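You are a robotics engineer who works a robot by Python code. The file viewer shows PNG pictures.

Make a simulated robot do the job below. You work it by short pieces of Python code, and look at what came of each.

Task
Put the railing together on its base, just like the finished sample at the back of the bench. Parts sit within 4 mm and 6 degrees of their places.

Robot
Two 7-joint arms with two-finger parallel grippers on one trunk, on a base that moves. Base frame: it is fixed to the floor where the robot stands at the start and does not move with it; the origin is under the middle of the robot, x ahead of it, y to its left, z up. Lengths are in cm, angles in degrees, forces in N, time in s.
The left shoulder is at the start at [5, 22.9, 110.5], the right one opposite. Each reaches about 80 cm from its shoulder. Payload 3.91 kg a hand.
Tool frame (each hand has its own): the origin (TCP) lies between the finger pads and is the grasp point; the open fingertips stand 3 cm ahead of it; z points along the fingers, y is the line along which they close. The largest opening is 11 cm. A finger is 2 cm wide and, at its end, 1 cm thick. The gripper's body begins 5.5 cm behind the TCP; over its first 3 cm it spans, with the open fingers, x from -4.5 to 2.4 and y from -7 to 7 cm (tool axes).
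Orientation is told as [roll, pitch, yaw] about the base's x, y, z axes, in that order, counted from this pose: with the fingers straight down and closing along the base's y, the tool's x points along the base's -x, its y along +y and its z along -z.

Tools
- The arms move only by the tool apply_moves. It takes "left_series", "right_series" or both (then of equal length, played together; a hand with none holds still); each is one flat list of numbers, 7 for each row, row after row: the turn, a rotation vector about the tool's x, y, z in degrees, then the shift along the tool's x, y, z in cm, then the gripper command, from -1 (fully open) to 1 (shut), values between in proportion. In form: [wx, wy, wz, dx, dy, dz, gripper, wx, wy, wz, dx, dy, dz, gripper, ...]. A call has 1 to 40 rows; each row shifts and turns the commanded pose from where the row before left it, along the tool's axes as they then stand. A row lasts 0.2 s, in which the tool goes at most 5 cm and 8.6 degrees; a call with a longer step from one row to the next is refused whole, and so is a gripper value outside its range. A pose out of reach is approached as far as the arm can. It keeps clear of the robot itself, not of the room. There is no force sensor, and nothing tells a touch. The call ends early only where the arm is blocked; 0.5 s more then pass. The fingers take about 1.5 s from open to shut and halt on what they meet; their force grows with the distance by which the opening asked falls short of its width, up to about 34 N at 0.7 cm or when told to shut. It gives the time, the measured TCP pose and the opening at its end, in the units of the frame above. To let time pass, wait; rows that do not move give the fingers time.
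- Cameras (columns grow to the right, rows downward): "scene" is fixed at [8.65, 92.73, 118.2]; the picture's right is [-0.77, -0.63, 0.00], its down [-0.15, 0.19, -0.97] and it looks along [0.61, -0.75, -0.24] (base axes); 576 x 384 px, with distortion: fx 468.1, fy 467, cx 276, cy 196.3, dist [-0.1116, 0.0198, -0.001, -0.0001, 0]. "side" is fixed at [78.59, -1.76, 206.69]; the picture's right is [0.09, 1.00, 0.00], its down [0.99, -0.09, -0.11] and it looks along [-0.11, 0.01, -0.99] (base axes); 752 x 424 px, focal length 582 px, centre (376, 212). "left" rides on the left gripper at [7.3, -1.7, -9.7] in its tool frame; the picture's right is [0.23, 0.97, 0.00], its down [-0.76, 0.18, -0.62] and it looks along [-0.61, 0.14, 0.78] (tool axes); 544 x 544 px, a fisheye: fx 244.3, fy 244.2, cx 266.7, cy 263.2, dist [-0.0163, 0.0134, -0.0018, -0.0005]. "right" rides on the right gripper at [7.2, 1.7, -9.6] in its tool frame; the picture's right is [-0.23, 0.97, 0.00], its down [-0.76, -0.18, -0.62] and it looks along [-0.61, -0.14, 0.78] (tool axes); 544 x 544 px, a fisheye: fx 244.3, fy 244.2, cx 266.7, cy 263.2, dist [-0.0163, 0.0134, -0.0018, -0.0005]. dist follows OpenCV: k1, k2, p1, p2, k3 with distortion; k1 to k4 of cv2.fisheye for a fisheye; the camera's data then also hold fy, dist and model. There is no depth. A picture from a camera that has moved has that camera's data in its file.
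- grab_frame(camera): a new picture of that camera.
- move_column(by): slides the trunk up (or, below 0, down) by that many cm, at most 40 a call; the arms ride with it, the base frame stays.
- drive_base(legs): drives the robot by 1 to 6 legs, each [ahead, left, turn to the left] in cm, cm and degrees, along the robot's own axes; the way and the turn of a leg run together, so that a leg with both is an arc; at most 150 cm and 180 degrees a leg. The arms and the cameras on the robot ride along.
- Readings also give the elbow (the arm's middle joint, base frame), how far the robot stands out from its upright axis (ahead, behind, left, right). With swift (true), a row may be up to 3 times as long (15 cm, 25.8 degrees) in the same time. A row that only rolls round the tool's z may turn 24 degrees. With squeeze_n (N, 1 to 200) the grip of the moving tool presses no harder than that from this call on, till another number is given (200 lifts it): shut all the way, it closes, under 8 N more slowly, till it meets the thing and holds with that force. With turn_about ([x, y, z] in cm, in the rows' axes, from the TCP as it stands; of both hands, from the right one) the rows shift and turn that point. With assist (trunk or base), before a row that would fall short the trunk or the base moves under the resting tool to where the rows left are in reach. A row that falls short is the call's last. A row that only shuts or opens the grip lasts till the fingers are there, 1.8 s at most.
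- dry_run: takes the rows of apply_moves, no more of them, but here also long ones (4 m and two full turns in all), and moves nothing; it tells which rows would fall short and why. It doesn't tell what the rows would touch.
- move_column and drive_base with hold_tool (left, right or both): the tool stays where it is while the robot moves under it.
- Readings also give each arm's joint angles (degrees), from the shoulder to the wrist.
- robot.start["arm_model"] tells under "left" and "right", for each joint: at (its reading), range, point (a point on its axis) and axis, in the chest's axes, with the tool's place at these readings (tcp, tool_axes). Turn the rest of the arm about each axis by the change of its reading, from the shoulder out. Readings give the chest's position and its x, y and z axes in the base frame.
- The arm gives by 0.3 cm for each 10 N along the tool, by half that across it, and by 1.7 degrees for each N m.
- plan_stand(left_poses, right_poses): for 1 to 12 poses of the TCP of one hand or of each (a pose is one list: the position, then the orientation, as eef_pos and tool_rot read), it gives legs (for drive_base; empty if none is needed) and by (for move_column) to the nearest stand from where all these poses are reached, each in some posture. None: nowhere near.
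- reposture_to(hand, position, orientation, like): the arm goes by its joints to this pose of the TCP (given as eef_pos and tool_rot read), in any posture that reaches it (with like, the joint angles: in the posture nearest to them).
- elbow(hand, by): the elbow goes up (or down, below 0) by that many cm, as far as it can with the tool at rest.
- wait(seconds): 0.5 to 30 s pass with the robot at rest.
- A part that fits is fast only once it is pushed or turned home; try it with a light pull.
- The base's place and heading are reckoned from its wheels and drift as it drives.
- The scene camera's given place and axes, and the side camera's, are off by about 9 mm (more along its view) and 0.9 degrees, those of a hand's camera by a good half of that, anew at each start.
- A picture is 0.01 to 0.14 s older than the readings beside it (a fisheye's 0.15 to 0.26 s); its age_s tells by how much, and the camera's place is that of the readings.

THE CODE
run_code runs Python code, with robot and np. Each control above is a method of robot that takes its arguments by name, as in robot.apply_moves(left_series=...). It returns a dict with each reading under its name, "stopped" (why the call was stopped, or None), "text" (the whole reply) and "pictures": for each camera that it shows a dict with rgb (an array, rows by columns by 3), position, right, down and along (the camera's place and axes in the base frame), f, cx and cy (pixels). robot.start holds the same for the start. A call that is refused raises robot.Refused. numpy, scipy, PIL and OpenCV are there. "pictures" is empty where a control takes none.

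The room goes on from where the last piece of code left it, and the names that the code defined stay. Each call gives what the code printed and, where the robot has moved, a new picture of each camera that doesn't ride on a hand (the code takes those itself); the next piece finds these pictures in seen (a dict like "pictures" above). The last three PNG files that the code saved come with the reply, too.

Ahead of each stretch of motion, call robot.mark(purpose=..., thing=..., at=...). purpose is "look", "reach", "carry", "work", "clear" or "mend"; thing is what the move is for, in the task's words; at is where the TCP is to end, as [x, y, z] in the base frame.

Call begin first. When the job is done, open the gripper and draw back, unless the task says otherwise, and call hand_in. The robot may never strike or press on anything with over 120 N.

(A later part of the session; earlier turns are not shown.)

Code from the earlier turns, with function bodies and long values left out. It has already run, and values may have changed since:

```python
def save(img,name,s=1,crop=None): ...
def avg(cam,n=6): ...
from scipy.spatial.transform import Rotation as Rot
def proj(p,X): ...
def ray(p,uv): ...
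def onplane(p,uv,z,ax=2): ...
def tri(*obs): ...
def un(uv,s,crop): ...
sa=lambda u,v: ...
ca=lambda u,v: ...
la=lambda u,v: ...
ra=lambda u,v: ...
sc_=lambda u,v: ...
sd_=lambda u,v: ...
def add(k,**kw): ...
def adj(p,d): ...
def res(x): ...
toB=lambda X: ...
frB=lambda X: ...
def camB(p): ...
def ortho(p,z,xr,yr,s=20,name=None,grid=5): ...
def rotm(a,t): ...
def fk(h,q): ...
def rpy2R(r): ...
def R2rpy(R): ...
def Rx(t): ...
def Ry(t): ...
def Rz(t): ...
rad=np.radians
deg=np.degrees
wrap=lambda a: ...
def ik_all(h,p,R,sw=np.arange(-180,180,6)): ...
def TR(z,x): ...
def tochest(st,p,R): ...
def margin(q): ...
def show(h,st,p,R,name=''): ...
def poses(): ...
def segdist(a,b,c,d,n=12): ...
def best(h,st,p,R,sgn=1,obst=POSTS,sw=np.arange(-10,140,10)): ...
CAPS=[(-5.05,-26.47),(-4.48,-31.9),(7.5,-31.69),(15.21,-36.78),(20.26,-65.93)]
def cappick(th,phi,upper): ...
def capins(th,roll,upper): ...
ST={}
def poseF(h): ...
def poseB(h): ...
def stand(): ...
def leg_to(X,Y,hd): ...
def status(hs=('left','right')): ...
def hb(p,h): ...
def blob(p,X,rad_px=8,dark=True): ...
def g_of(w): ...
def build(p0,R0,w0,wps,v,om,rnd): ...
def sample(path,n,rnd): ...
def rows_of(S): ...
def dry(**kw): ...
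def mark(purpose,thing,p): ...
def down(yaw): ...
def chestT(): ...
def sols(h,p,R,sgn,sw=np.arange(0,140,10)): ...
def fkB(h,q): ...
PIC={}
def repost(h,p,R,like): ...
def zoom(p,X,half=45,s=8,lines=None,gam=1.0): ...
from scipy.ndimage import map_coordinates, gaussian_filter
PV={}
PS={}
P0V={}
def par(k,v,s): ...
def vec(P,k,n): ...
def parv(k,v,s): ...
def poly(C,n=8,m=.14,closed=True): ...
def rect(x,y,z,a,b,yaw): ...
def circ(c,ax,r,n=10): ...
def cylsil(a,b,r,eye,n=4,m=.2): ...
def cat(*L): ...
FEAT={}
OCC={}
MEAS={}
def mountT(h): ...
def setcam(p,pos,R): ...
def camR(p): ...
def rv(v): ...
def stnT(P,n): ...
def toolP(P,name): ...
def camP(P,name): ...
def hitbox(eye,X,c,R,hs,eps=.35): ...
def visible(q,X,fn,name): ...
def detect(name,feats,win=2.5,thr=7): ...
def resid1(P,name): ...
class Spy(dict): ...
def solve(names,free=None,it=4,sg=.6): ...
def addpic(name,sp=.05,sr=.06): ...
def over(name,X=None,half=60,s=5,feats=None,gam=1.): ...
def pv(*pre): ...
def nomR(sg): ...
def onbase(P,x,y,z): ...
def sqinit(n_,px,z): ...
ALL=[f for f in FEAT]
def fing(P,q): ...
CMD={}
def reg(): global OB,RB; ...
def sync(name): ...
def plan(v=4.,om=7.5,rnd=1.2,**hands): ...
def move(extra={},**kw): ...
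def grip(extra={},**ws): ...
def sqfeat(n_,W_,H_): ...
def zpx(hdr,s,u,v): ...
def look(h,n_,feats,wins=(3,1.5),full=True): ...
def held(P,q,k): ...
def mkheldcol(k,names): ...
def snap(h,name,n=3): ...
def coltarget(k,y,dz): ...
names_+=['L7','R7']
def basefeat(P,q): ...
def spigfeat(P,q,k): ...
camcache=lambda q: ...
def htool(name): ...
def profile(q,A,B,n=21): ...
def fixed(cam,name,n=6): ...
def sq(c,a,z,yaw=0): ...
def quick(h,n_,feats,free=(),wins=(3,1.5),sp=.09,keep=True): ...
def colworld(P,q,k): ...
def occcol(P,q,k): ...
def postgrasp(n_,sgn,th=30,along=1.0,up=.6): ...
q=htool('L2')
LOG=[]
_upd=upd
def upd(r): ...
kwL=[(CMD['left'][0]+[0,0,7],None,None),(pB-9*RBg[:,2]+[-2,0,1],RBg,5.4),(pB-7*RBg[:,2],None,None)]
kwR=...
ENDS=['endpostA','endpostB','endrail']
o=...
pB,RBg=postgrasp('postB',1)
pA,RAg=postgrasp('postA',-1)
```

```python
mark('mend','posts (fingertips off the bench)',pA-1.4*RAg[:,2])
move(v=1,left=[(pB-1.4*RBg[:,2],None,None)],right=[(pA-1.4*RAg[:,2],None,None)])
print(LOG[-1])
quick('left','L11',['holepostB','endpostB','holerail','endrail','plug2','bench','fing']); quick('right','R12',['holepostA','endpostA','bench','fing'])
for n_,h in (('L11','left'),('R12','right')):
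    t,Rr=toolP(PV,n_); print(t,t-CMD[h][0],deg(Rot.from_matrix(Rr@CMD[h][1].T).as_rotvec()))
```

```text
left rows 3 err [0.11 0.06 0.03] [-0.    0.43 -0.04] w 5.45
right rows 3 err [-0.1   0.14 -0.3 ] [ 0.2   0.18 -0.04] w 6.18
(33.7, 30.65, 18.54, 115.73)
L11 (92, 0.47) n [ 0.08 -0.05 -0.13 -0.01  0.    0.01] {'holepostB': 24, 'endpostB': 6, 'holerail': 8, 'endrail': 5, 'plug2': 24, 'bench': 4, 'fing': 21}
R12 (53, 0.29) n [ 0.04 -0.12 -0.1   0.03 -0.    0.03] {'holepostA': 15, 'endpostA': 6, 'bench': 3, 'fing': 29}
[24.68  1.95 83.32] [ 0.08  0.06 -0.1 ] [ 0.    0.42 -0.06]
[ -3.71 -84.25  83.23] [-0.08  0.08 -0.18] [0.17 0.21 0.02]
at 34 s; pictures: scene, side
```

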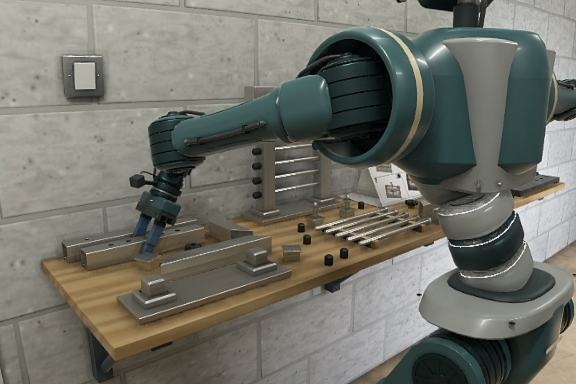

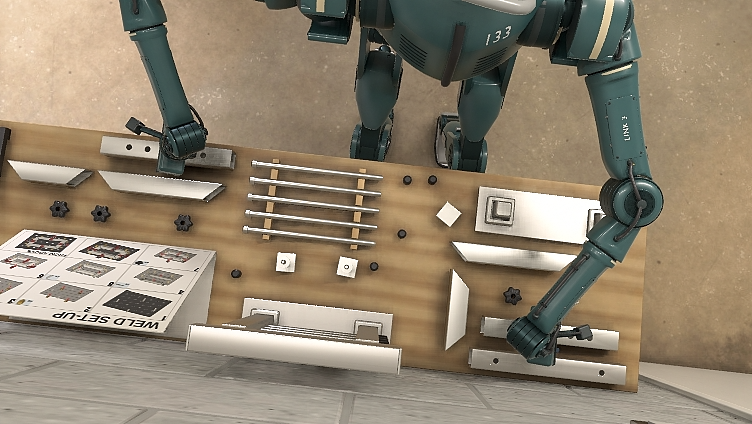

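```python
mark('reach','posts',CMD['right'][0])
grip(left=0,right=0); print(LOG[-1])
# held post: frame with y along the post toward its lower (far) end, z = normal of the face toward the palm
def postfeat(c,R,P,ys=(-8,-4,0,4,8),L=14):
    X,T=cat(*[circ(np.array([0,y,2.]),(0,0,1),P['hoR'],12) for y in ys]); return X@R.T+c,T@R.T
def endfeat(c,R,L=14):
    X,T=cat(poly([(-1.7,L,2),(1.7,L,2)],8,.05,False),poly([(-1.7,-L,2),(1.7,-L,2)],8,.05,False)); return X@R.T+c,T@R.T
HB={}; HN={}
def heldT(P,q,k):
    t,R=q['tool']; v=vec(P,k,6); c0,R0=HB[k]; return t+R@(c0+v[:3]),R@rv(v[3:])@R0
def mkheld(k,name,c,R,feats,boxes,sg=(.3,.05,.3,.3,1.5,.3)):
    t,Rt=toolP(PV,name); HB[k]=(Rt.T@(np.array(c)-t),Rt.T@R); parv(k,np.zeros(6),sg); HN[k]=[name]
    for fn,f in feats.items(): FEAT[fn]=lambda P,q,f=f:f(*heldT(P,q,k),P,q)
    def oc(P,q):
        if q.get('name') not in HN[k]: return []
        c,R=heldT(P,q,k); return [(c+R@np.array(b,float),R,hs) for b,hs in boxes]
    OCC[k]=oc
for h,n_,pn,k,sg in (('left','L12','postB','hpB',1),('right','R13','postA','hpA',-1)):
    snap(h,n_); addpic(n_,.08,.08); names_.append(n_)
    detect(n_,['holerail','endrail','plug2','bench'],2.5); solve([n_],[n_+'n'],2)
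    mkheld(k,n_,(PV[pn+'0'],PV[pn+'1'],PV['zb']+2.03),Rz(rad(PV[pn+'2']+(0 if sg>0 else 180))),{'hole'+k:lambda c,R,P,q:postfeat(c,R,P),'end'+k:lambda c,R,P,q:endfeat(c,R)},[((0,0,0),(2.05,14,2.0))],(.3,.2,.3,.7,1,.7))
    for win in (4,2,1.5): detect(n_,['hole'+k,'end'+k],win); o=solve([n_],[k],2)
    print(o,vec(PV,k,6),'in hand',HB[k][0]+vec(PV,k,3),(rv(vec(PV,k,6)[3:])@HB[k][1])[:,1].round(3).tolist())
save(np.hstack([over('L12',(272,170),160,2),over('R13',(272,170),160,2)]),'z.png')
```

```text
left w 4.0 err [0.07 0.03 0.  ]
right w 4.0 err [-0.08  0.14 -0.26]
(34.8, 30.64, 18.53, 115.76)
{'L12': (70, 0.52)} [ 0.14  0.02 -0.04 -0.12 -0.45  0.13] in hand [-1.1   0.02  1.31] [0.864, 0.002, 0.504]
{'R13': (46, 0.68)} [-0.02  0.03 -0.25  0.15 -0.41  0.05] in hand [-0.97 -0.02  1.2 ] [0.863, 0.0, 0.505]
at 35 s; pictures: scene, side, z.png
```

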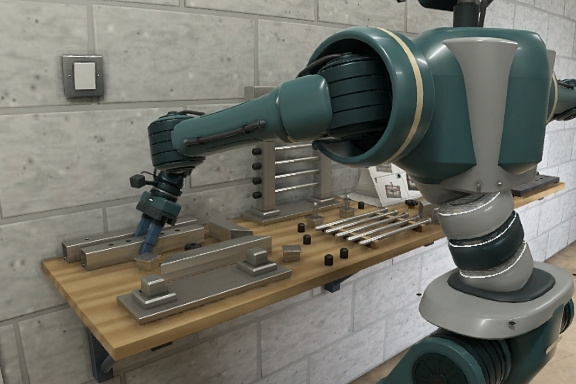

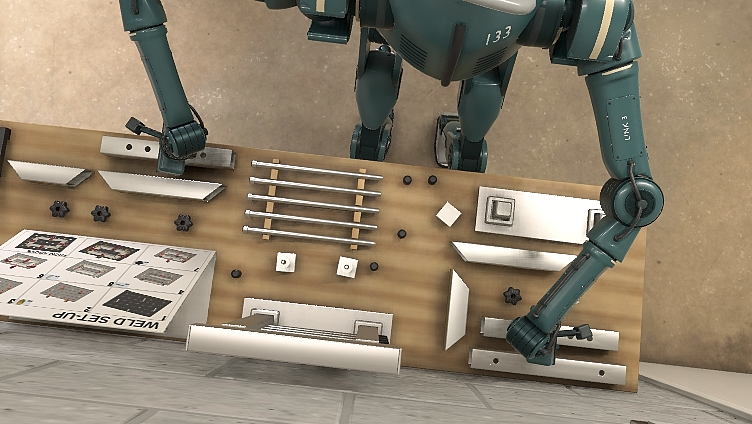

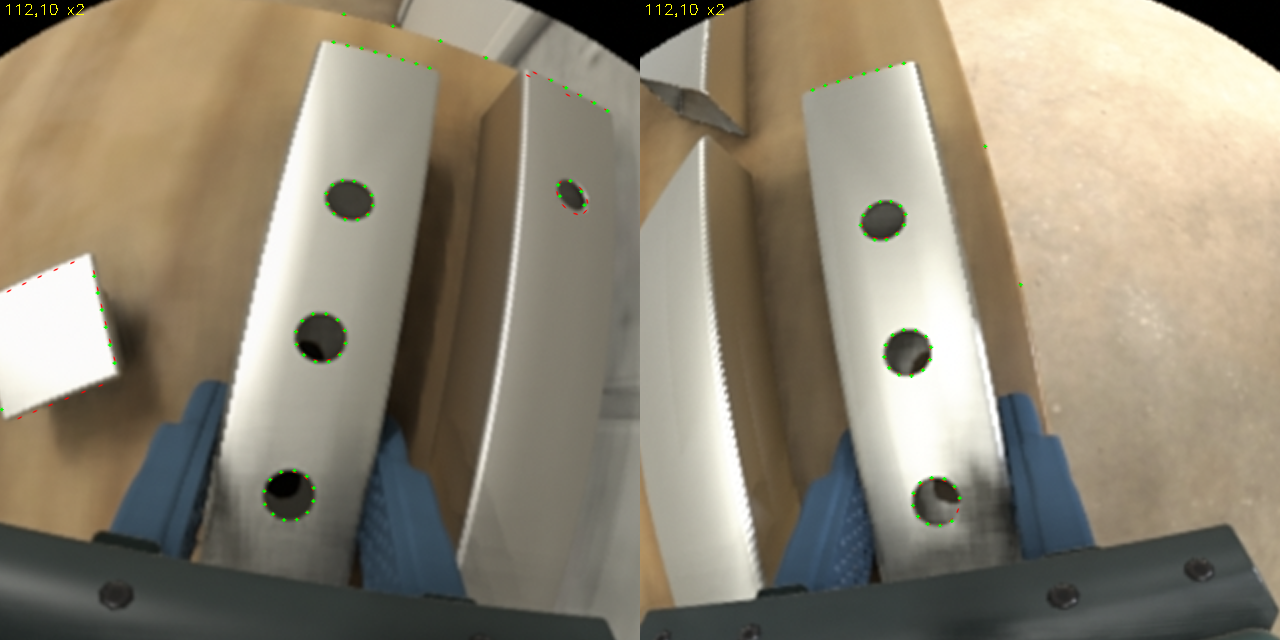

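```python
for n_ in ('L12','R13','L10','R11','SD3'): names_.remove(n_)
ENV={'bench':((-8.3,-170,76),(36,22,80.05)),'wall':((35.1,-200,0),(60,200,250)),'base':((-5,-16,79),(5,16,81.05)),
'spL':((-1.7,9.3,79),(1.7,12.7,85.05)),'spR':((-1.7,-12.7,79),(1.7,-9.3,85.05)),'coL':((-3,8,79),(3,14,82.45)),'coR':((-3,-14,79),(3,-8,82.45)),
'mit1':((7.6,-21,79),(11.7,6.3,83.7)),'mit2':((14,-20.2,79),(30.8,-16,83.7)),'mit3':((1.3,-120,79),(5.6,-71,83.7)),'rail':((29.2,-14.4,79),(33.6,17.7,83.7)),
'sample':((27.3,-63,79),(32.5,-30.8,117)),'sbase':((24.7,-63,79),(35,-31,82.5)),'rods':((-5.3,-66,79),(12.3,-37,82.5)),'sheet':((15.8,-114,79),(35,-70.5,106)),
'sad1':((13.9,-44.4,79),(18.2,-40,86.3)),'sad2':((14.5,-57.5,79),(18.7,-53.2,86.3)),'plug1':((-.6,-25,79),(5,-19.3,82.3)),'plug2':((14,2,79),(19.5,7.4,82.3))}
for i,c in enumerate(CAPS): ENV['cap%d'%(i+1)]=((c[0]-1,c[1]-.8,79),(c[0]+1,c[1]+1.2,81.8))
def boxpts(lo,hi,st=1.):
    ax=[np.linspace(a,b,max(2,int(np.ceil((b-a)/st))+1)) for a,b in zip(lo,hi)]; G=np.stack(np.meshgrid(*ax,indexing='ij'),-1).reshape(-1,3)
    return G[((G==np.array(lo,float))|(G==np.array(hi,float))).any(1)]
def handpts(h,w):
    sg=-1 if h=='left' else 1; D={}
    D['fingers']=np.vstack([boxpts((-1,min(k*w/2,k*(w/2+t)),z0),(1,max(k*w/2,k*(w/2+t)),z1),.5) for k in(1,-1) for t,z0,z1 in((1,0,3),(1.35,-5.5,0))])
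    D['body']=np.vstack([boxpts((-2.4,-7,-10.5),(2.4,7,-5.5)),boxpts((-4.5,-7,-10),(-2.4,7,-5.5))])
    D['cam']=boxpts((6.3,1.7*sg-1.8,-12.8),(10.2,1.7*sg+1.8,-8.8)); t=np.arange(16)*np.pi/8
    D['wrist']=np.vstack([np.c_[5*np.cos(t),5*np.sin(t),np.full(16,z)] for z in np.arange(-23.5,-10,1.5)]); return D
def sdf(X,b):
    lo,hi=np.array(b[0]),np.array(b[1]); d=np.maximum(lo-X,X-hi); return np.linalg.norm(np.maximum(d,0),axis=1)+np.minimum(d.max(1),0)
def check(S,heldpts={},skip=(),thr=1.5):
    for h,s_ in S.items():
        res_={}
        for i in range(1,2*len(s_)-1):
            a,b=s_[i//2],s_[(i+1)//2]; p=(a[0]+b[0])/2; R=a[1]@rv(deg(Rot.from_matrix(a[1].T@b[1]).as_rotvec())/2); D=handpts(h,max(b[2],WHELD.get(h,0)))
            if h in heldpts: D['held']=heldpts[h]
            for part,X in D.items():
                Xw=X@R.T+p
                for k,bx in ENV.items():
                    if (part,k) in skip or k in skip: continue
                    d=sdf(Xw,bx).min()
                    if d<res_.get((part,k),(thr,0))[0]: res_[(part,k)]=(round(float(d),1),i/2)
        print(h,'near:',res_)
WHELD={'left':4,'right':4}
def inhand(k):
    v=vec(PV,k,6); return HB[k][0]+v[:3],rv(v[3:])@HB[k][1]
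def toolfor(k,c,R):
    c0,R0=inhand(k); Rt=R@R0.T; return np.array(c,float)-Rt@c0,Rt
def heldpts(k,lo,hi): c0,R0=inhand(k); return boxpts(lo,hi)@R0.T+c0
RpL=np.array([[1,0,0],[0,0,-1],[0,1,0.]]).T; RpR=np.array([[-1,0,0],[0,0,-1],[0,-1,0.]]).T
tL,RL=toolfor('hpB',(0,11,100.5),RpL); tR,RR=toolfor('hpA',(0,-11,100.5),RpR)
kw=dict(v=3.6,om=6,left=[(CMD['left'][0]+[-.5,0,7],None,None),((13,7,100.5),Rx(rad(-45))@CMD['left'][1],None),(tL+[0,0,2.5],RL,None),(tL,None,None,1.5)],
 right=[(CMD['right'][0]+[0,0,7],None,None),((-2,-55,101),Rx(rad(45))@CMD['right'][1],None),(tR+[0,0,2.5],RR,None),(tR,None,None,1.5)])
HP={'left':heldpts('hpB',(-2,-14,-2),(2,14,2)),'right':heldpts('hpA',(-2,-14,-2),(2,14,2))}
check(plan(**kw),HP,thr=2); d=dry(**kw); print(tL,tR)
```

```text
left near: {('fingers', 'bench'): (0.5, 0.5), ('fingers', 'rail'): (1.3, 1.0), ('held', 'bench'): (-0.1, 0.5), ('fingers', 'plug2'): (2.0, 2.0), ('held', 'spL'): (1.5, 27.0)}
right near: {('fingers', 'bench'): (0.6, 0.5), ('fingers', 'mit3'): (1.6, 1.0), ('held', 'bench'): (0.1, 0.5), ('held', 'spR'): (1.5, 27.0)}
dry 27 every row is in reach
[ -0.01  12.69 100.21] [ -0.01 -12.52 100.27]
at 35 s; pictures: scene, side
```

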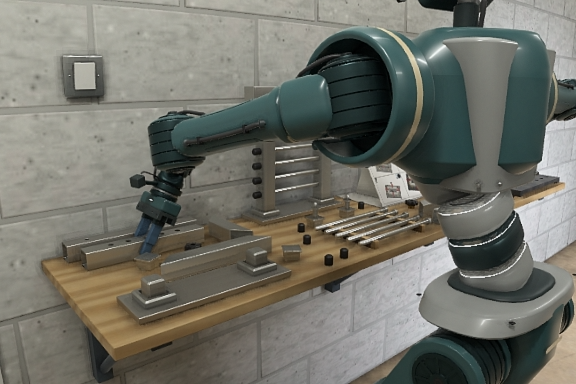

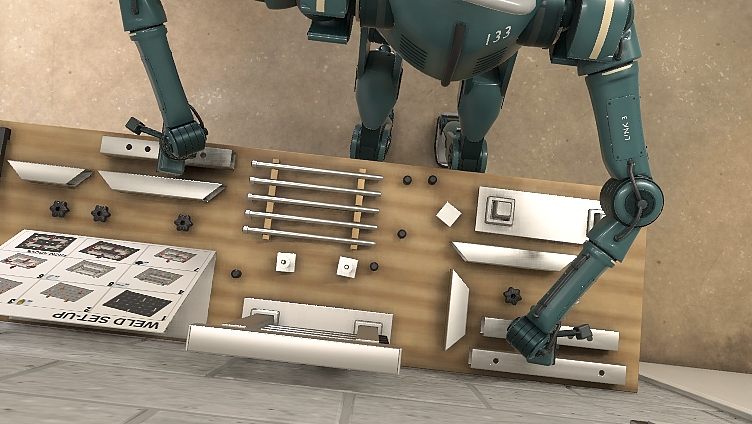

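```python
mark('carry','posts to the spigots of the base',tL)
move(**kw); status(); print(LOG[-1])
for k in ('holepostA','holepostB'): ALL.remove(k); OCC_k=OCC[k]; OCC[k]=(lambda P,q,f=OCC_k,old=list(PIC):f(P,q) if q.get('name') in old else [])
par('hoN',.62,.05)
def postfeat(c,R,P,ys=(-8,-4,0,4,8),L=14):
    X,T=cat(*[circ(np.array([0,y,2.]),(0,0,1),P['hoN'],12) for y in ys]); return X@R.T+c,T@R.T
def heldshow(n_,k,pts):
    q=camP(PV,n_); c,R=heldT(PV,q,k); print(n_,k,'tool',q['tool'][0],[ (c+R@np.array(p,float)) for p in pts],'axes',R.T.round(3).tolist()); return c,R
for h,n_,k in (('left','L13','hpB'),('right','R14','hpA')):
    HN[k].append(n_); quick(h,n_,ALL+['cwL','cwR','hole'+k,'end'+k],[k,'hoN'],(4,2,1.5)); heldshow(n_,k,[(0,14,0),(0,0,0)]); print(vec(PV,k,6),PV['hoN'])
save(np.hstack([over('L13',(272,150),140,3),over('R14',(272,150),140,3)]),'z.png')
```

```text
left rows 27 err [0.   0.17 0.13] [0.32 0.4  0.28] w 4.0
right rows 27 err [ 0.15  0.12 -0.39] [-0.29  0.41 -0.23] w 4.0
left [ -0.    12.86 100.34] z [-0.006, -0.861, -0.509] x [-0.007, 0.509, -0.861] w 4.0 q [59, 95, -72, 92, 151, -86, -102] elb [-29.  26. 117.]
right [  0.14 -12.4   99.88] z [-0.005, 0.861, -0.509] x [-0.005, -0.509, -0.861] w 4.0 q [113, 7, -124, 113, -45, -7, 150] elb [  0. -53. 127.]
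stand [-33.83 -28.28   0.19 115.98] t 41.5
(41.5, 30.75, 18.64, 115.98)
L13 (217, 0.32) n [-0.08  0.11 -0.28 -0.02  0.01  0.1 ] {'base': 51, 'spigL': 9, 'plug2': 24, 'sad1': 9, 'mit1': 24, 'mit2': 30, 'holerail': 8, 'bench': 9, 'cap1_': 3, 'cap4_': 3, 'cwL': 7, 'holehpB': 33, 'endhpB': 7}
L13 hpB tool [ -0.06  13.15 100.  ] [array([-0.17, 11.53, 86.26]), array([ -0.04,  11.32, 100.25])] axes [[1.0, 0.003, -0.01], [-0.01, 0.015, -1.0], [-0.003, 1.0, 0.015]]
[0.09 0.02 0.1  0.02 0.07 0.18] 0.6341799017592116
R14 (182, 0.29) n [-0.04 -0.21 -0.39 -0.13  0.06  0.1 ] {'base': 50, 'spigR': 7, 'plug2': 24, 'mit1': 19, 'holerail': 7, 'bench': 17, 'cwL': 4, 'cwR': 10, 'holehpA': 36, 'endhpA': 8}
R14 hpA tool [  0.12 -12.44  99.54] [array([ -0.01, -11.11,  85.72]), array([  0.15, -10.68,  99.71])] axes [[-1.0, -0.001, 0.012], [-0.012, -0.03, -0.999], [0.001, -1.0, 0.03]]
[-0.1   0.02 -0.02 -0.11  0.96  0.03] 0.6367991679139516
at 41 s; pictures: scene, side, z.png
```

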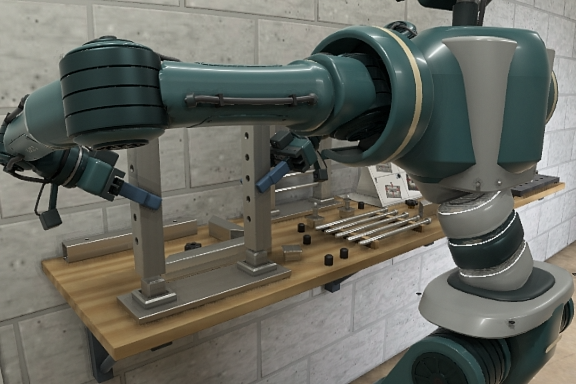

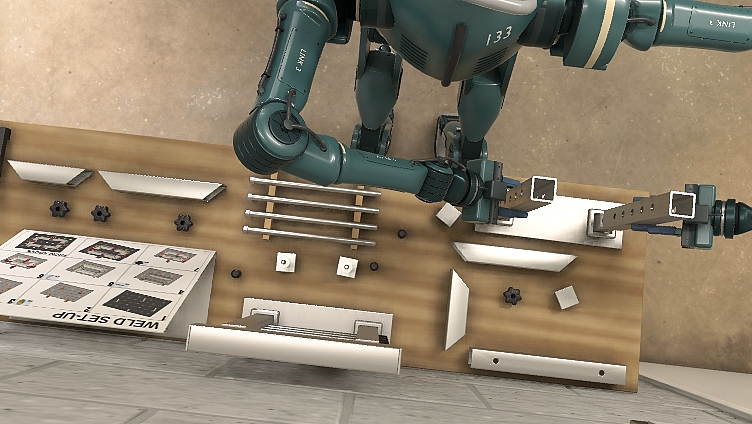

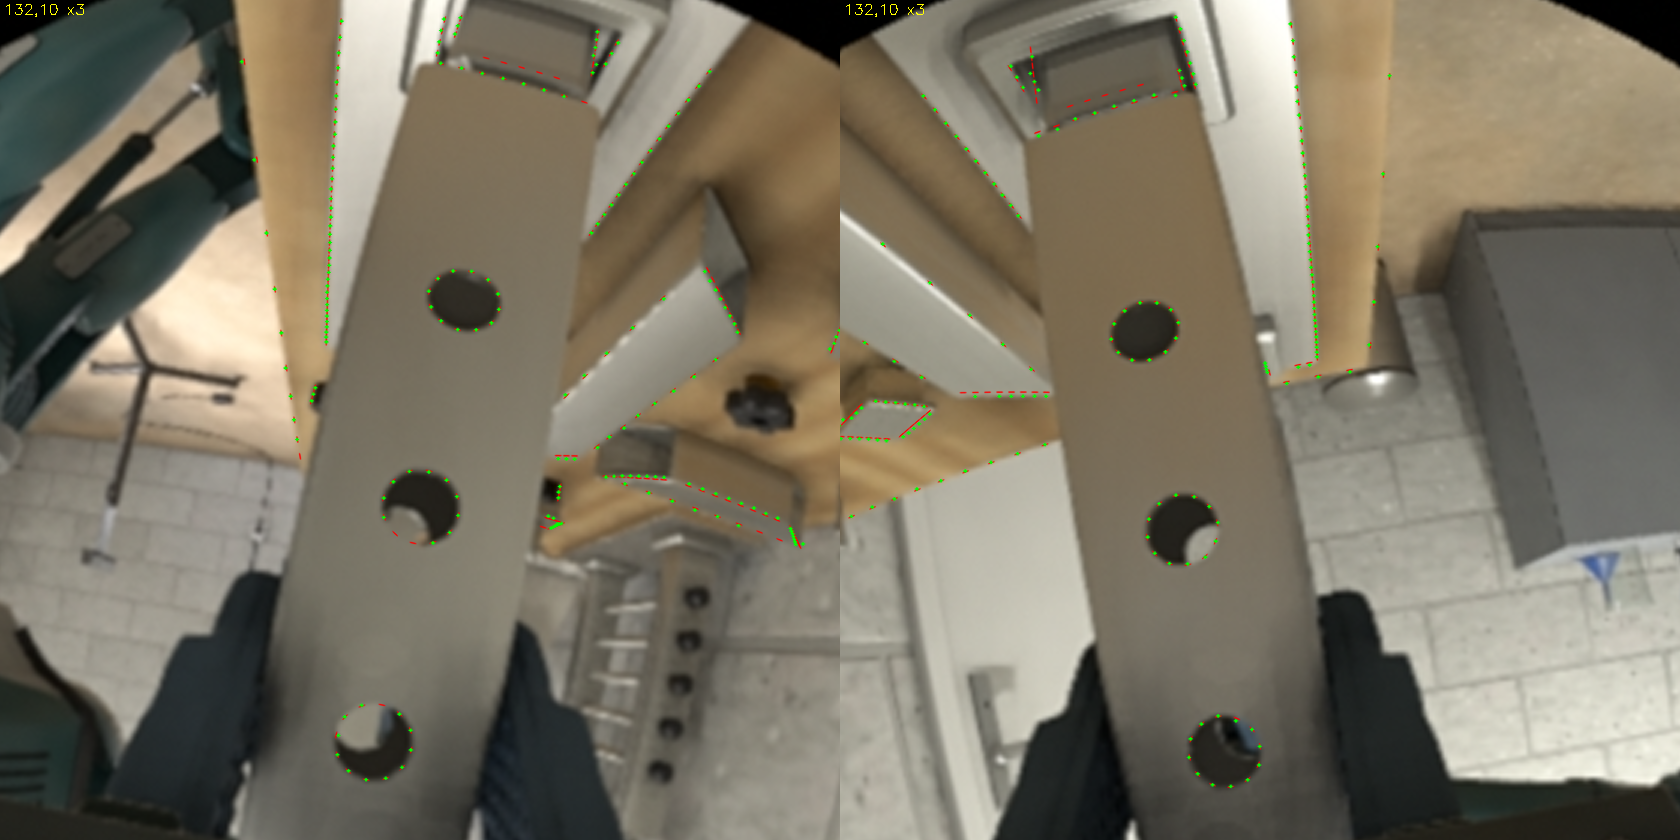

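```python
PS['fgZ']=.5; P0V['zb']=80
for n_ in ('L13','R14'):
    for f in ('sad1','cap1_','cap4_'): MEAS[n_].pop(f,0)
    MEAS[n_].pop('cwL' if n_[0]=='R' else 'cwR',0)
o=solve(names_,it=4); print(o)
pv('fg','zb','lefthe','righthe','stn1_','L13n','R14n','hpA','hpB','cw','bH','sg','tuH','coT')
for n_,k in (('L13','hpB'),('R14','hpA')): heldshow(n_,k,[(0,14,0),(0,0,0)])
print(np.array([vec(PV,n_+'n',3) for n_ in names_ if 'hand' in PIC[n_]]).T)
```

```text
{'SD': (526, 0.21), 'SC': (481, 0.39), 'L1': (445, 0.23), 'R1': (549, 0.23), 'L2': (230, 0.24), 'R2': (160, 0.19), 'L0': (108, 0.16), 'R0': (136, 0.17), 'L3': (59, 0.19), 'R3': (108, 0.2), 'L4': (101, 0.36), 'L5': (125, 0.31), 'R5': (135, 0.27), 'L6': (98, 0.3), 'R6': (98, 0.2), 'L7': (88, 0.26), 'R7': (98, 0.22), 'R8': (97, 0.23), 'L8': (96, 0.22), 'R9': (95, 0.17), 'L9': (149, 0.23), 'R10': (75, 0.22), 'L11': (92, 0.38), 'R12': (53, 0.3), 'L13': (202, 0.3), 'R14': (178, 0.26)}
fg X=0.96(0.01) Z=3.03(0.05) Y=0.03(0.01)
zb =79.72(0.05)
lefthe 0=0.56(0.01) 1=0.47(0.03) 2=-0.05(0.04) 3=0.07(0.05) 4=-0.26(0.04) 5=0.21(0.03)
righthe 0=0.32(0.01) 1=0.35(0.03) 2=-1.12(0.04) 3=0.39(0.05) 4=0.10(0.04) 5=-0.61(0.03)
stn1_ 0=-0.39(0.02) 1=-0.81(0.02) 2=0.12(0.03)
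L13n 0=-0.07(0.03) 1=0.06(0.05) 2=-0.20(0.04) 3=-0.01(0.07) 4=0.01(0.06) 5=0.06(0.05)
R14n 0=-0.04(0.03) 1=-0.15(0.06) 2=-0.29(0.04) 3=-0.09(0.07) 4=0.02(0.07) 5=0.04(0.06)
hpA 0=-0.06(0.02) 1=0.02(0.03) 2=-0.11(0.07) 3=-0.13(0.58) 4=1.08(0.29) 5=0.05(0.35)
hpB 0=0.12(0.02) 1=0.02(0.03) 2=0.02(0.07) 3=0.01(0.55) 4=0.06(0.25) 5=0.19(0.33)
cw L0=0.03(0.02) L1=11.03(0.02) L2=0.32(0.59) R0=0.06(0.01) R1=-11.07(0.03) R2=-0.32(0.46)
bH =1.36(0.03)
sg W=2.76(0.01) H=5.37(0.04) Y=11.01(0.01) A=1.65(0.01) S=5.17(0.03) C=0.24(0.02)
tuH =4.05(0.03)
coT =2.87(0.01)
L13 hpB tool [ -0.06  13.07 100.09] [array([-0.18, 11.53, 86.36]), array([ -0.04,  11.32, 100.35])] axes [[1.0, 0.003, -0.009], [-0.009, 0.015, -1.0], [-0.003, 1.0, 0.015]]
R14 hpA tool [  0.12 -12.42  99.65] [array([ -0.02, -11.2 ,  85.84]), array([  0.15, -10.76,  99.83])] axes [[-1.0, -0.001, 0.012], [-0.012, -0.032, -0.999], [0.001, -0.999, 0.032]]
[[ 0.05  0.13 -0.03 -0.04  0.02 -0.02  0.01 -0.08 -0.    0.06  0.1   0.05 -0.06 -0.09 -0.12 -0.09  0.06 -0.01  0.06  0.01  0.08  0.02 -0.07 -0.04]
 [ 0.09  0.04  0.08 -0.05 -0.01  0.01 -0.1  -0.01  0.11 -0.03 -0.08  0.07 -0.   -0.08  0.12  0.05  0.04 -0.1  -0.07  0.03 -0.01 -0.11  0.06 -0.15]
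 [-0.   -0.01 -0.03 -0.14  0.02 -0.07  0.05  0.1   0.12  0.15  0.19  0.   -0.02  0.06 -0.02 -0.04 -0.06 -0.02  0.01  0.11 -0.09 -0.11 -0.2  -0.29]]
at 41 s; pictures: none, as the robot has not moved
```

```python
par('tuR',.15,.05); par('tuI',1.8,.1)
def tubesil(c,R,P,eye,L=14,n=24):
    e=(eye-c)@R; r=P['tuR']; V=np.array([[sx*(2-r)+r*np.cos(a)*sx,sz*(2-r)+r*np.sin(a)*sz] for sx in(1,-1) for sz in(1,-1) for a in np.linspace(0,np.pi/2,5)])
    e2=e[[0,2]]; d=-e2/np.linalg.norm(e2); w=V-e2; an=np.arctan2(d[0]*w[:,1]-d[1]*w[:,0],w@d)
    X,T=cat(*[poly([[V[j,0],-L,V[j,1]],[V[j,0],L,V[j,1]]],n,.03,False) for j in (np.argmin(an),np.argmax(an))]); return X@R.T+c,T@R.T
def tubeend(c,R,P,y):
    a=P['tuI']; X,T=cat(*[poly([[b,y,b],[-b,y,b],[-b,y,-b],[b,y,-b]],5,.2) for b in (a,)]); return X@R.T+c,T@R.T
def viaT(P,n_,k):
    t,R=toolP(P,n_); return heldT(P,{'tool':(t,R)},k)
def linkpost(n_,k):
    FEAT['sil'+n_]=lambda P,q:tubesil(*viaT(P,n_,k),P,q['position'])
    FEAT['top'+n_]=lambda P,q:tubeend(*viaT(P,n_,k),P,-14)
def loosen(n_,a=.2,b=.12):
    for i in range(6): PS[n_+'n%d'%i]=a if i<3 else b
def postmeasure(tag,items,show=True):
    fixed('scene','SC'+tag,6); fixed('side','SD'+tag,6); ns=['SC'+tag,'SD'+tag]+[n for n,k in items]
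    for n_,k in items: linkpost(n_,k); loosen(n_)
    for win in (2.5,1.5,1.2):
        detect('SC'+tag,['sil'+n for n,k in items],win,5); detect('SD'+tag,['top'+n for n,k in items],win)
        for n_,k in items: detect(n_,['sil'+n_],win)
        o=solve(ns,[n+'n' for n,k in items]+[k for n,k in items]+['tuR','tuI'],2)
    print(o); pv('tuR','tuI')
    for n_,k in items: heldshow(n_,k,[(0,14,0),(0,0,0)]); print(vec(PV,n_+'n',6),vec(PV,k,6))
    if show: save(np.hstack([over('SC'+tag,(0,0,95),95,4,gam=.8),over('SD'+tag,(0,4,105),95,4)]),'z.png')
postmeasure('4',[('L13','hpB'),('R14','hpA')])
```

```text
{'SC4': (58, 0.34), 'SD4': (36, 0.27), 'L13': (220, 0.31), 'R14': (187, 0.29)}
tuR =0.23(0.03)
tuI =1.68(0.02)
L13 hpB tool [ -0.08  13.02 100.07] [array([-0.19, 11.44, 86.34]), array([ -0.08,  11.27, 100.34])] axes [[1.0, -0.007, -0.008], [-0.008, 0.012, -1.0], [0.007, 1.0, 0.012]]
[-0.09  0.01 -0.21 -0.01 -0.02  0.09] [ 0.12 -0.    0.02  0.51 -0.08  0.54]
R14 hpA tool [  0.07 -12.68  99.63] [array([ -0.07, -11.44,  85.83]), array([  0.06, -11.06,  99.83])] axes [[-1.0, -0.013, 0.01], [-0.01, -0.027, -1.0], [0.013, -1.0, 0.027]]
[-0.09 -0.41 -0.31 -0.   -0.13  0.07] [-0.05  0.05 -0.16 -0.75  0.88 -0.24]
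at 41 s; pictures: z.png
```

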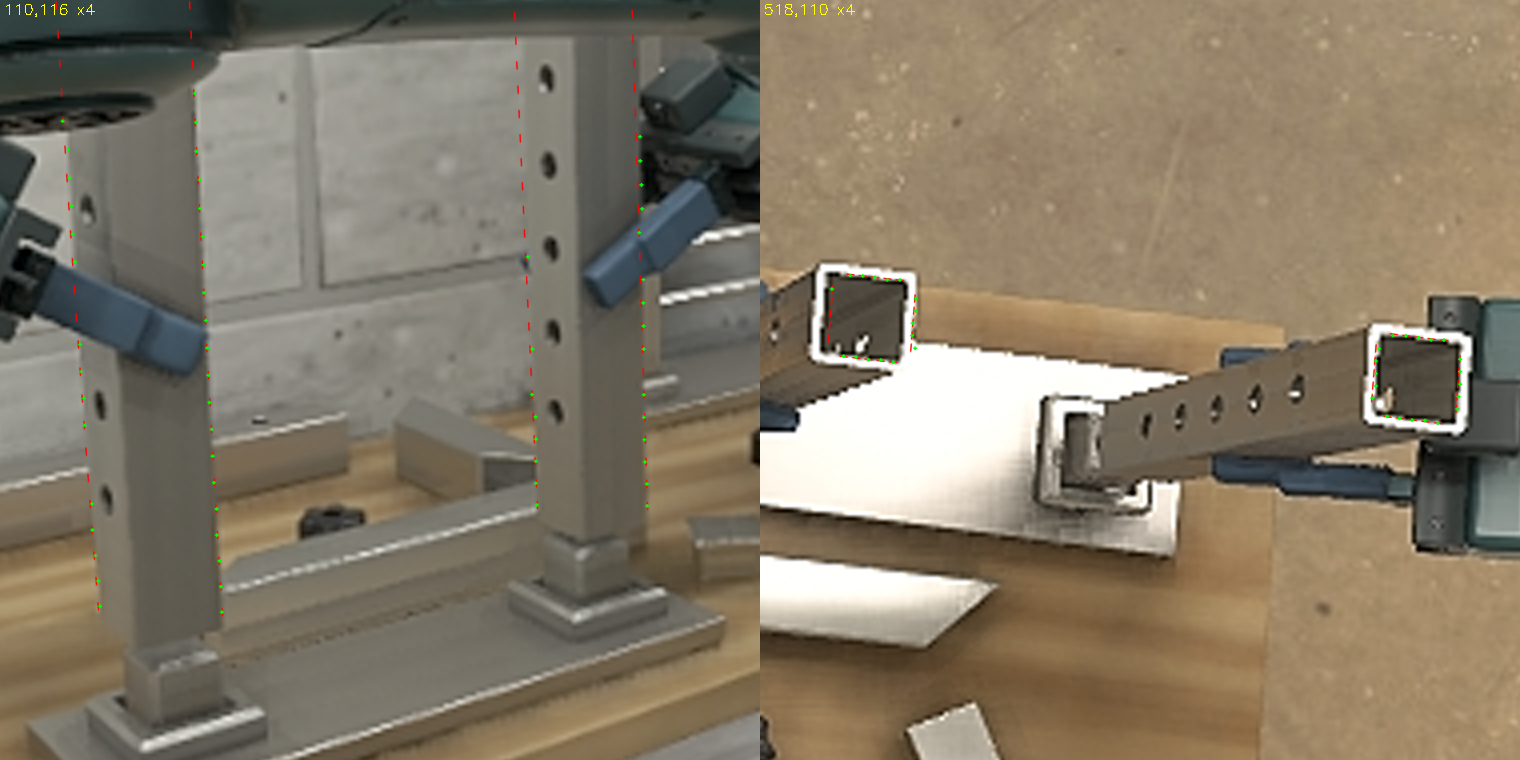

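```python
_detect=detect
def detect(name,feats,win=2.5,thr=7):
    _detect(name,[f for f in feats if not f.startswith('top')],win,thr)
    q=camP(PV,name); img=PIC[name]['rgb'].astype(float).mean(2); M=MEAS[name]; s=np.arange(-win-2,win+2.01,.2)
    for fn in [f for f in feats if f.startswith('top')]:
        X,T=FEAT[fn](PV,q); uv=proj(q,X); t=proj(q,X+.01*T)-uv; t/=np.linalg.norm(t,axis=1)[:,None]; n=np.stack([-t[:,1],t[:,0]],1); out=[]
        for i in range(len(X)):
            pts=uv[i]+s[:,None,None]*n[i]+np.array([-1,0,1.])[None,:,None]*t[i]; pr=map_coordinates(img,[pts[...,1],pts[...,0]],order=1).mean(1)
            if pr.max()<200: continue
            w=np.clip(pr-.7*pr.max(),0,None); out.append(np.r_[i,uv[i]+(w@s)/w.sum()*n[i],n[i]])
        if len(out)>3: M[fn]=np.array(out)
par('tuI',1.85,.03)
def postfit(tag,items,show=True):
    ns=['SC'+tag,'SD'+tag]+[n for n,k in items]
    for win in (2.5,1.5,1.2):
        detect('SC'+tag,['sil'+n for n,k in items],win,5); detect('SD'+tag,['top'+n for n,k in items],win)
        for n_,k in items: detect(n_,['sil'+n_],win)
        o=solve(ns,[n+'n' for n,k in items]+[k for n,k in items]+['tuR','tuI'],2)
    print(o); pv('tuR','tuI')
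    for n_,k in items: heldshow(n_,k,[(0,14,0),(0,0,0)]); print(vec(PV,n_+'n',6),vec(PV,k,6))
    if show: save(np.hstack([over('SC'+tag,(0,0,88),85,4,gam=.8),over('SD'+tag,(0,2,108),85,4)]),'z.png')
def postmeasure(tag,items,show=True):
    fixed('scene','SC'+tag,6); fixed('side','SD'+tag,6)
    for n_,k in items: linkpost(n_,k); loosen(n_)
    postfit(tag,items,show)
postfit('4',[('L13','hpB'),('R14','hpA')])
```

```text
{'SC4': (65, 0.36), 'SD4': (40, 0.21), 'L13': (220, 0.31), 'R14': (187, 0.3)}
tuR =0.24(0.03)
tuI =1.86(0.01)
L13 hpB tool [ -0.08  13.01 100.08] [array([-0.19, 11.43, 86.34]), array([ -0.08,  11.27, 100.34])] axes [[1.0, -0.006, -0.008], [-0.008, 0.012, -1.0], [0.006, 1.0, 0.012]]
[-0.09  0.   -0.21 -0.01 -0.03  0.09] [ 0.13 -0.    0.01  0.48 -0.12  0.53]
R14 hpA tool [  0.08 -12.75  99.63] [array([ -0.05, -11.39,  85.85]), array([  0.07, -11.21,  99.85])] axes [[-1.0, -0.008, 0.008], [-0.008, -0.013, -1.0], [0.008, -1.0, 0.013]]
[-0.09 -0.48 -0.31  0.05 -0.12  0.07] [-0.03  0.05 -0.24 -0.43  0.12 -0.17]
at 41 s; pictures: z.png
```

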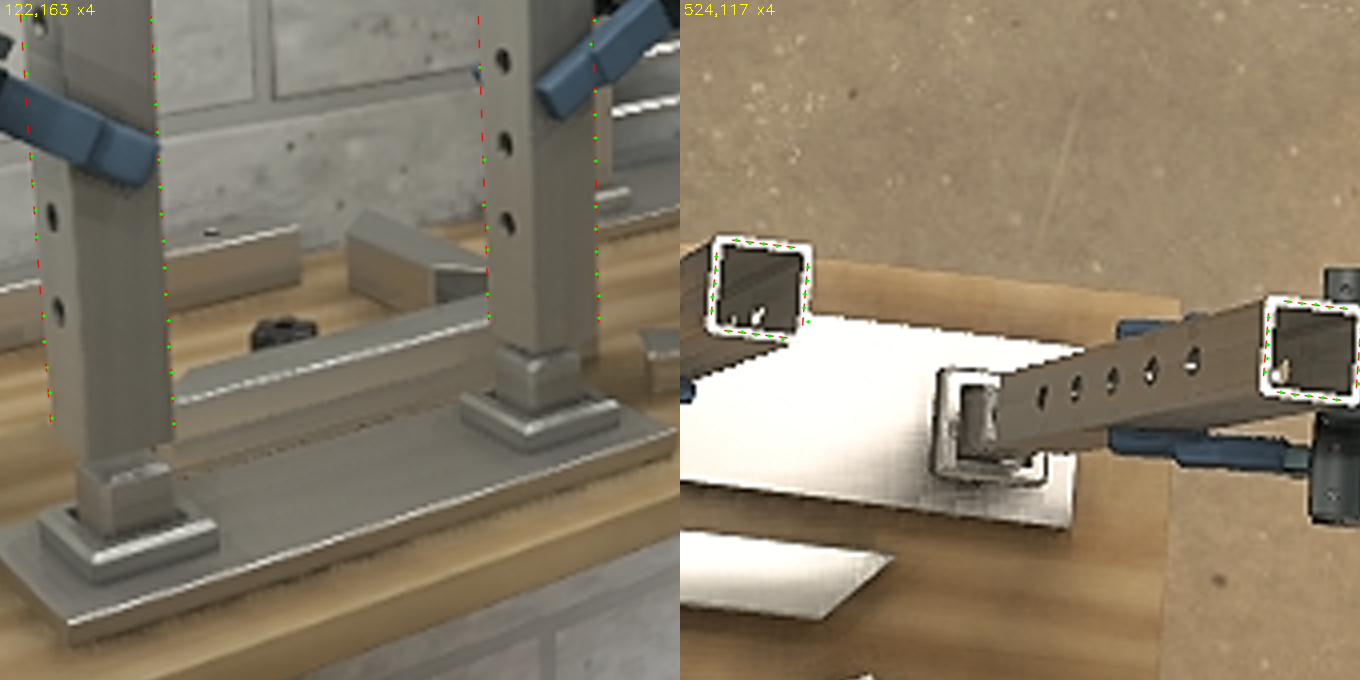

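```python
for k in ('hpA','hpB'):
    for i in (1,3,5): PV[k+str(i)]*=.6
sync('L13'); sync('R14')
tL,RL=toolfor('hpB',(0,11,99.5),RpL); tR,RR=toolfor('hpA',(0,-11,99.5),RpR)
mark('carry','posts onto the spigots',tL)
move(v=.6,left=[(tL,RL,None)],right=[(tR,RR,None)]); print(LOG[-1])
NEAR=['base','spigL','spigR','mit1','mit2','plug2','holerail','bench']
def carry_n(new,old):
    for i in range(6): PV[new+'n%d'%i]=P0V[new+'n%d'%i]=PV[old+'n%d'%i]
def quick(h,n_,feats,free=(),wins=(3,1.5),sp=.1,keep=False,like=None):
    snap(h,n_); addpic(n_,sp,.08)
    if like: carry_n(n_,like)
    if keep: names_.append(n_)
    for win in wins: detect(n_,feats,win); o=solve([n_],[n_+'n']+list(free),it=2)
    print(n_,o.get(n_),'n',vec(PV,n_+'n',6))
for h,n_,k,o_,cw in (('left','L14','hpB','L13','cwL'),('right','R15','hpA','R14','cwR')):
    HN[k].append(n_); quick(h,n_,NEAR+[cw,'hole'+k,'end'+k],[],(3,1.5),like=o_)
postmeasure('5',[('L14','hpB'),('R15','hpA')])
```

```text
left rows 4 err [-0.1  -0.19  0.18] [-0.04 -0.22 -0.24] w 4.0
right rows 4 err [0.14 0.3  0.28] [-0.02  0.07  0.11] w 4.0
(42.6, 30.75, 18.53, 116.01)
L14 (206, 0.42) n [ 0.01  0.18 -0.14 -0.06 -0.05  0.1 ]
R15 (189, 0.3) n [-0.13 -0.46 -0.18 -0.04 -0.11  0.09]
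{'SC5': (68, 0.32), 'SD5': (40, 0.24), 'L14': (224, 0.39), 'R15': (198, 0.3)}
tuR =0.25(0.03)
tuI =1.85(0.01)
L14 hpB tool [-0.05 12.76 99.32] [array([ 0.01, 11.01, 85.61]), array([-0.04, 10.98, 99.61])] axes [[1.0, -0.003, 0.003], [0.003, 0.002, -1.0], [0.003, 1.0, 0.002]]
[ 0.02  0.16 -0.15 -0.09 -0.01  0.13] [0.11 0.01 0.05 0.43 0.1  0.35]
R15 hpA tool [ -0.   -12.69  99.32] [array([ -0.01, -11.16,  85.56]), array([  0.01, -11.13,  99.56])] axes [[-1.0, -0.003, 0.002], [-0.002, -0.002, -1.0], [0.003, -1.0, 0.002]]
[-0.12 -0.46 -0.17 -0.06 -0.08  0.09] [-0.03  0.04 -0.21 -0.23  0.16 -0.05]
at 43 s; pictures: scene, side, z.png
```

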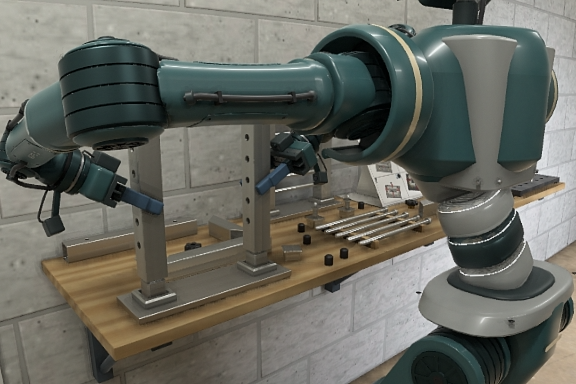

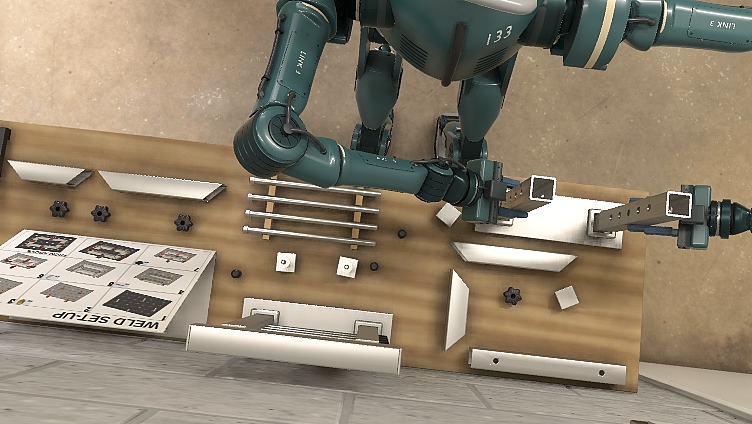

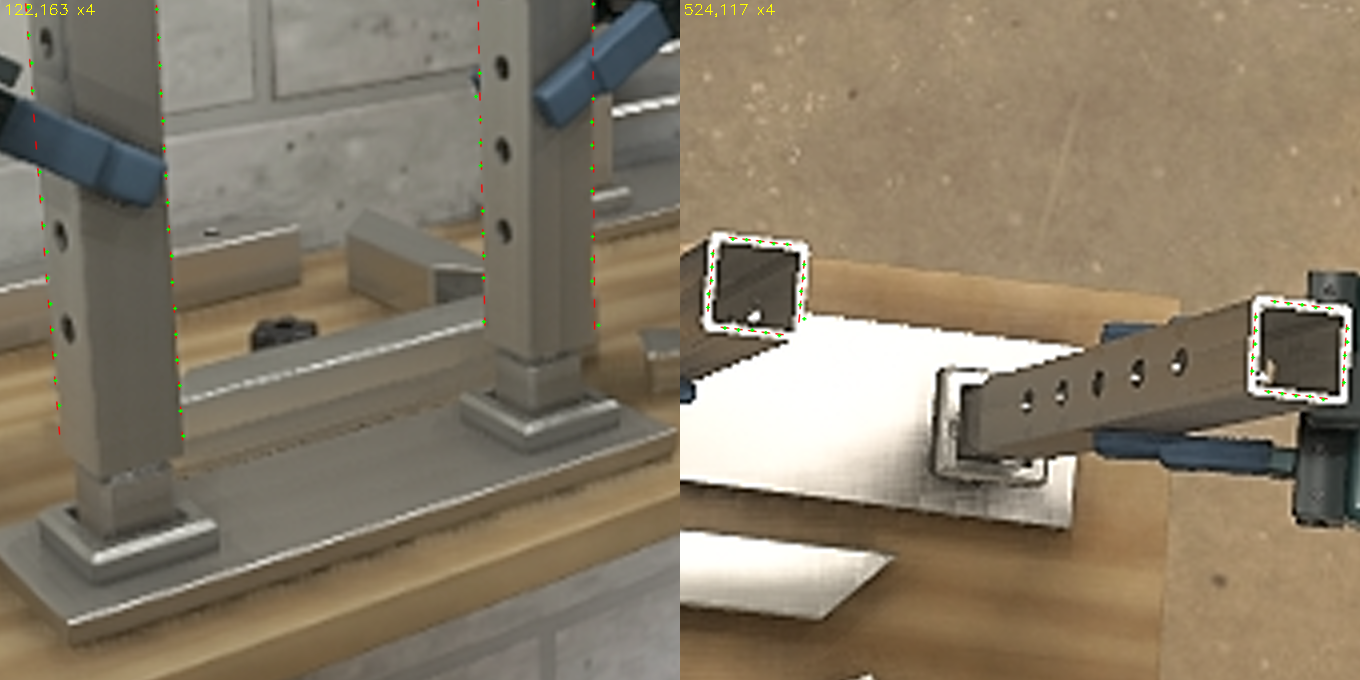

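```python
sync('L14'); sync('R15')
def rd(h): return poseB(h)[0]
def step(v=.6,**d):
    b={h:rd(h) for h in d}; move(v=v,**{h:[(CMD[h][0]+np.array(x,float),None,None)] for h,x in d.items()})
    o={h:rd(h)-b[h] for h in d}; print('moved',o,LOG[-1]); return o
mark('carry','posts onto the spigots',CMD['left'][0]-[0,0,4.4])
z0={h:rd(h)[2] for h in('left','right')}
o=step(left=(0,0,-2.3),right=(0,.15,-2.3))
if o['left'][2]<-1.9 and o['right'][2]<-1.9:
    o=step(v=.45,left=(0,0,-1.6),right=(0,0,-1.6))
print({h:rd(h)[2]-z0[h] for h in z0})
for h,n_,k,o_,cw in (('left','L15','hpB','L14','cwL'),('right','R16','hpA','R15','cwR')):
    HN[k].append(n_); quick(h,n_,[f for f in NEAR if not f.startswith('spig')]+['hole'+k],[k],(3,1.5),like=o_); heldshow(n_,k,[(0,14,0),(0,0,0)])
q=fixed('scene','SC6',4)
save(np.hstack([over('L15',(272,70),70,4),over('R16',(272,70),70,4),zoom(q,(0,0,84),70,4,gam=.8)]),'z.png')
```

```text
left rows 7 err [ 0.21 -0.23 -0.01] [-0.24  0.   -0.18] w 4.0
right rows 7 err [-0.07  0.39  0.18] [-0.03 -0.03 -0.24] w 4.0
moved {'left': array([ 0.26, -0.03, -2.38]), 'right': array([-0.19,  0.08, -2.34])} (44.2, 30.74, 18.55, 116.0)
left rows 7 err [ 0.12 -0.06  0.22] [-0.34  0.05 -0.17] w 4.0
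right rows 7 err [0.1  0.5  1.15] [ 0.27  0.12 -0.17] w 4.0
moved {'left': array([-0.09,  0.18, -1.37]), 'right': array([ 0.17,  0.11, -0.63])} (46.5, 30.67, 18.43, 116.15)
{'left': np.float64(-3.75), 'right': np.float64(-2.970000000000013)}
L15 (184, 0.24) n [-0.1   0.17 -0.12 -0.07  0.    0.18]
L15 hpB tool [-0.03 12.77 95.4 ] [array([ 0.03, 11.06, 81.68]), array([-0.  , 10.98, 95.68])] axes [[1.0, 0.006, 0.002], [0.002, 0.006, -1.0], [-0.006, 1.0, 0.006]]
R16 (160, 0.28) n [-0.03 -0.39 -0.18  0.04 -0.14  0.03]
R16 hpA tool [ -0.05 -12.61  96.32] [array([ -0.05, -11.07,  82.56]), array([ -0.04, -11.01,  96.56])] axes [[-1.0, 0.002, 0.001], [-0.001, -0.004, -1.0], [-0.002, -1.0, 0.004]]
at 47 s; pictures: scene, side, z.png
```

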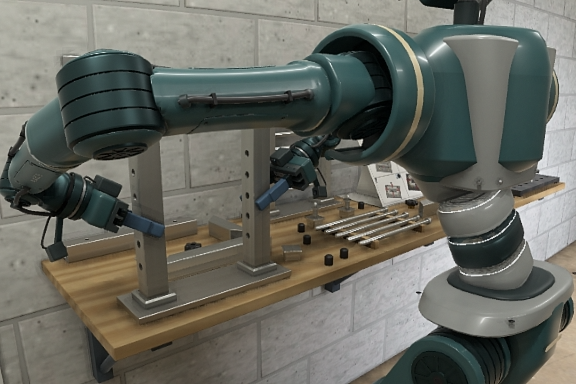

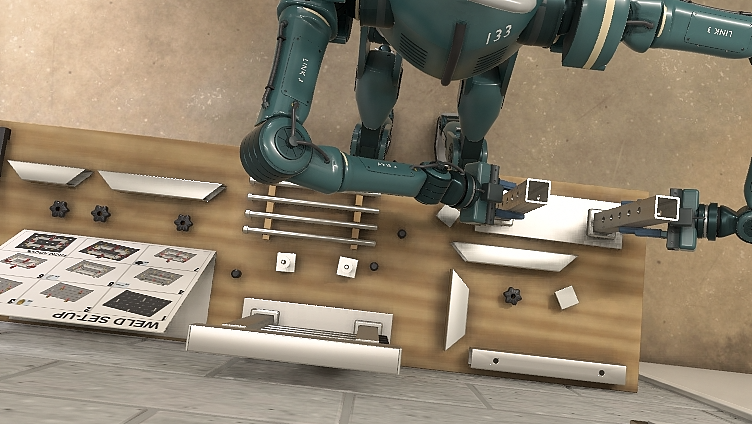

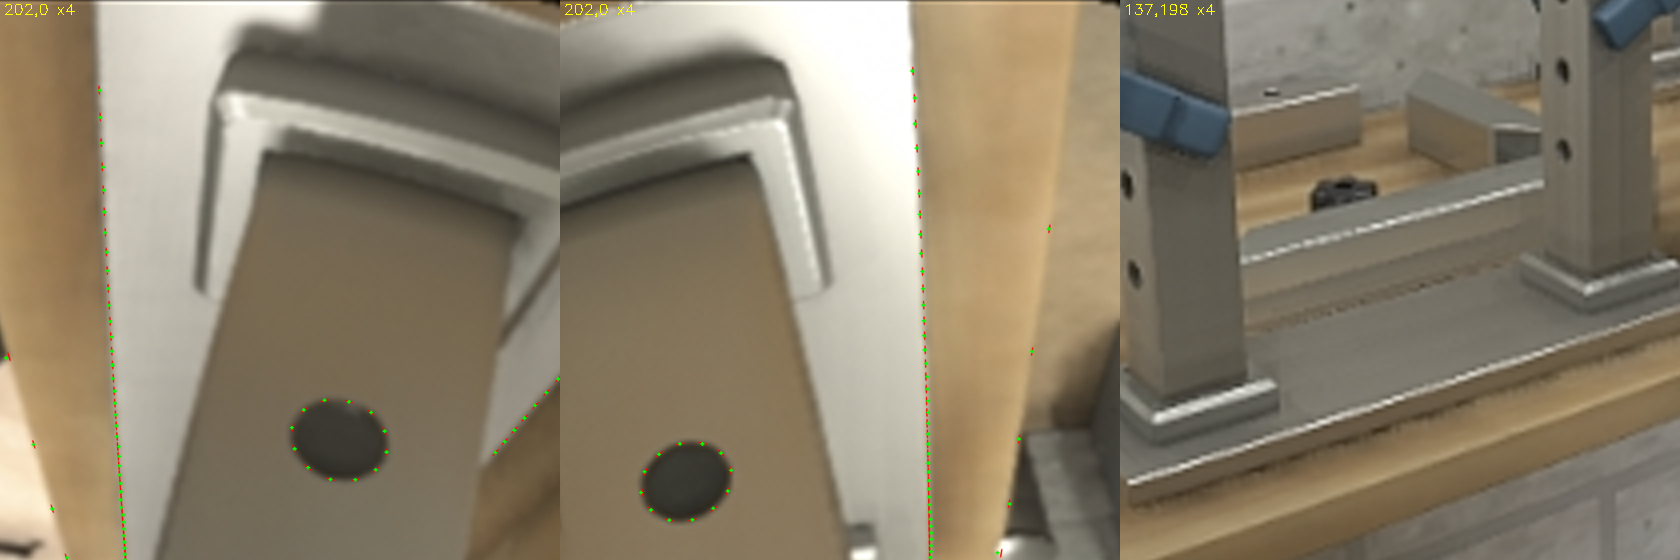

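```python
def about(pose,piv,rotvec,shift=(0,0,0)):
    p,R=pose; Q=rv(np.array(rotvec,float)); piv=np.array(piv,float); return piv+Q@(p-piv)+np.array(shift,float),Q@R
print(CMD['right'][0],CMD['left'][0])
b=rd('right')
mark('mend','right post into its collar',CMD['right'][0])
p1,R1_=about(CMD['right'],(0,-11,95.7),(-.35,-.5,0),(.08,-.07,1.05))
move(v=.6,right=[(CMD['right'][0]+[0,0,1.05],None,None),(p1,R1_,None,.2)]); print(rd('right')-b)
b=rd('right')
o=step(v=.3,right=(0,0,-.8))
n_='R17'; HN['hpA'].append(n_); quick('right',n_,[f for f in NEAR if not f.startswith('spig')]+['holehpA'],['hpA'],(3,1.5),like='R16'); heldshow(n_,'hpA',[(0,14,0),(0,0,0)])
save(over(n_,(240,70),70,4),'z.png')
```

```text
[ -0.   -12.54  95.42] [-0.05 12.76 95.42]
right rows 5 err [-0.04  0.52  0.32] [ 0.02  0.06 -0.13] w 4.0
[-0.06 -0.05  0.23]
right rows 6 err [-0.02  0.38  0.91] [ 0.52  0.47 -0.03] w 4.0
moved {'right': array([ 0.02, -0.14, -0.21])} (49.2, 30.65, 18.63, 116.22)
R17 (160, 0.27) n [-0.04 -0.37 -0.19  0.07 -0.14 -0.02]
R17 hpA tool [ -0.04 -12.63  96.32] [array([ -0.  , -11.11,  82.55]), array([ -0.02, -11.04,  96.55])] axes [[-1.0, 0.002, -0.002], [0.002, -0.005, -1.0], [-0.002, -1.0, 0.005]]
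at 49 s; pictures: scene, side, z.png
```

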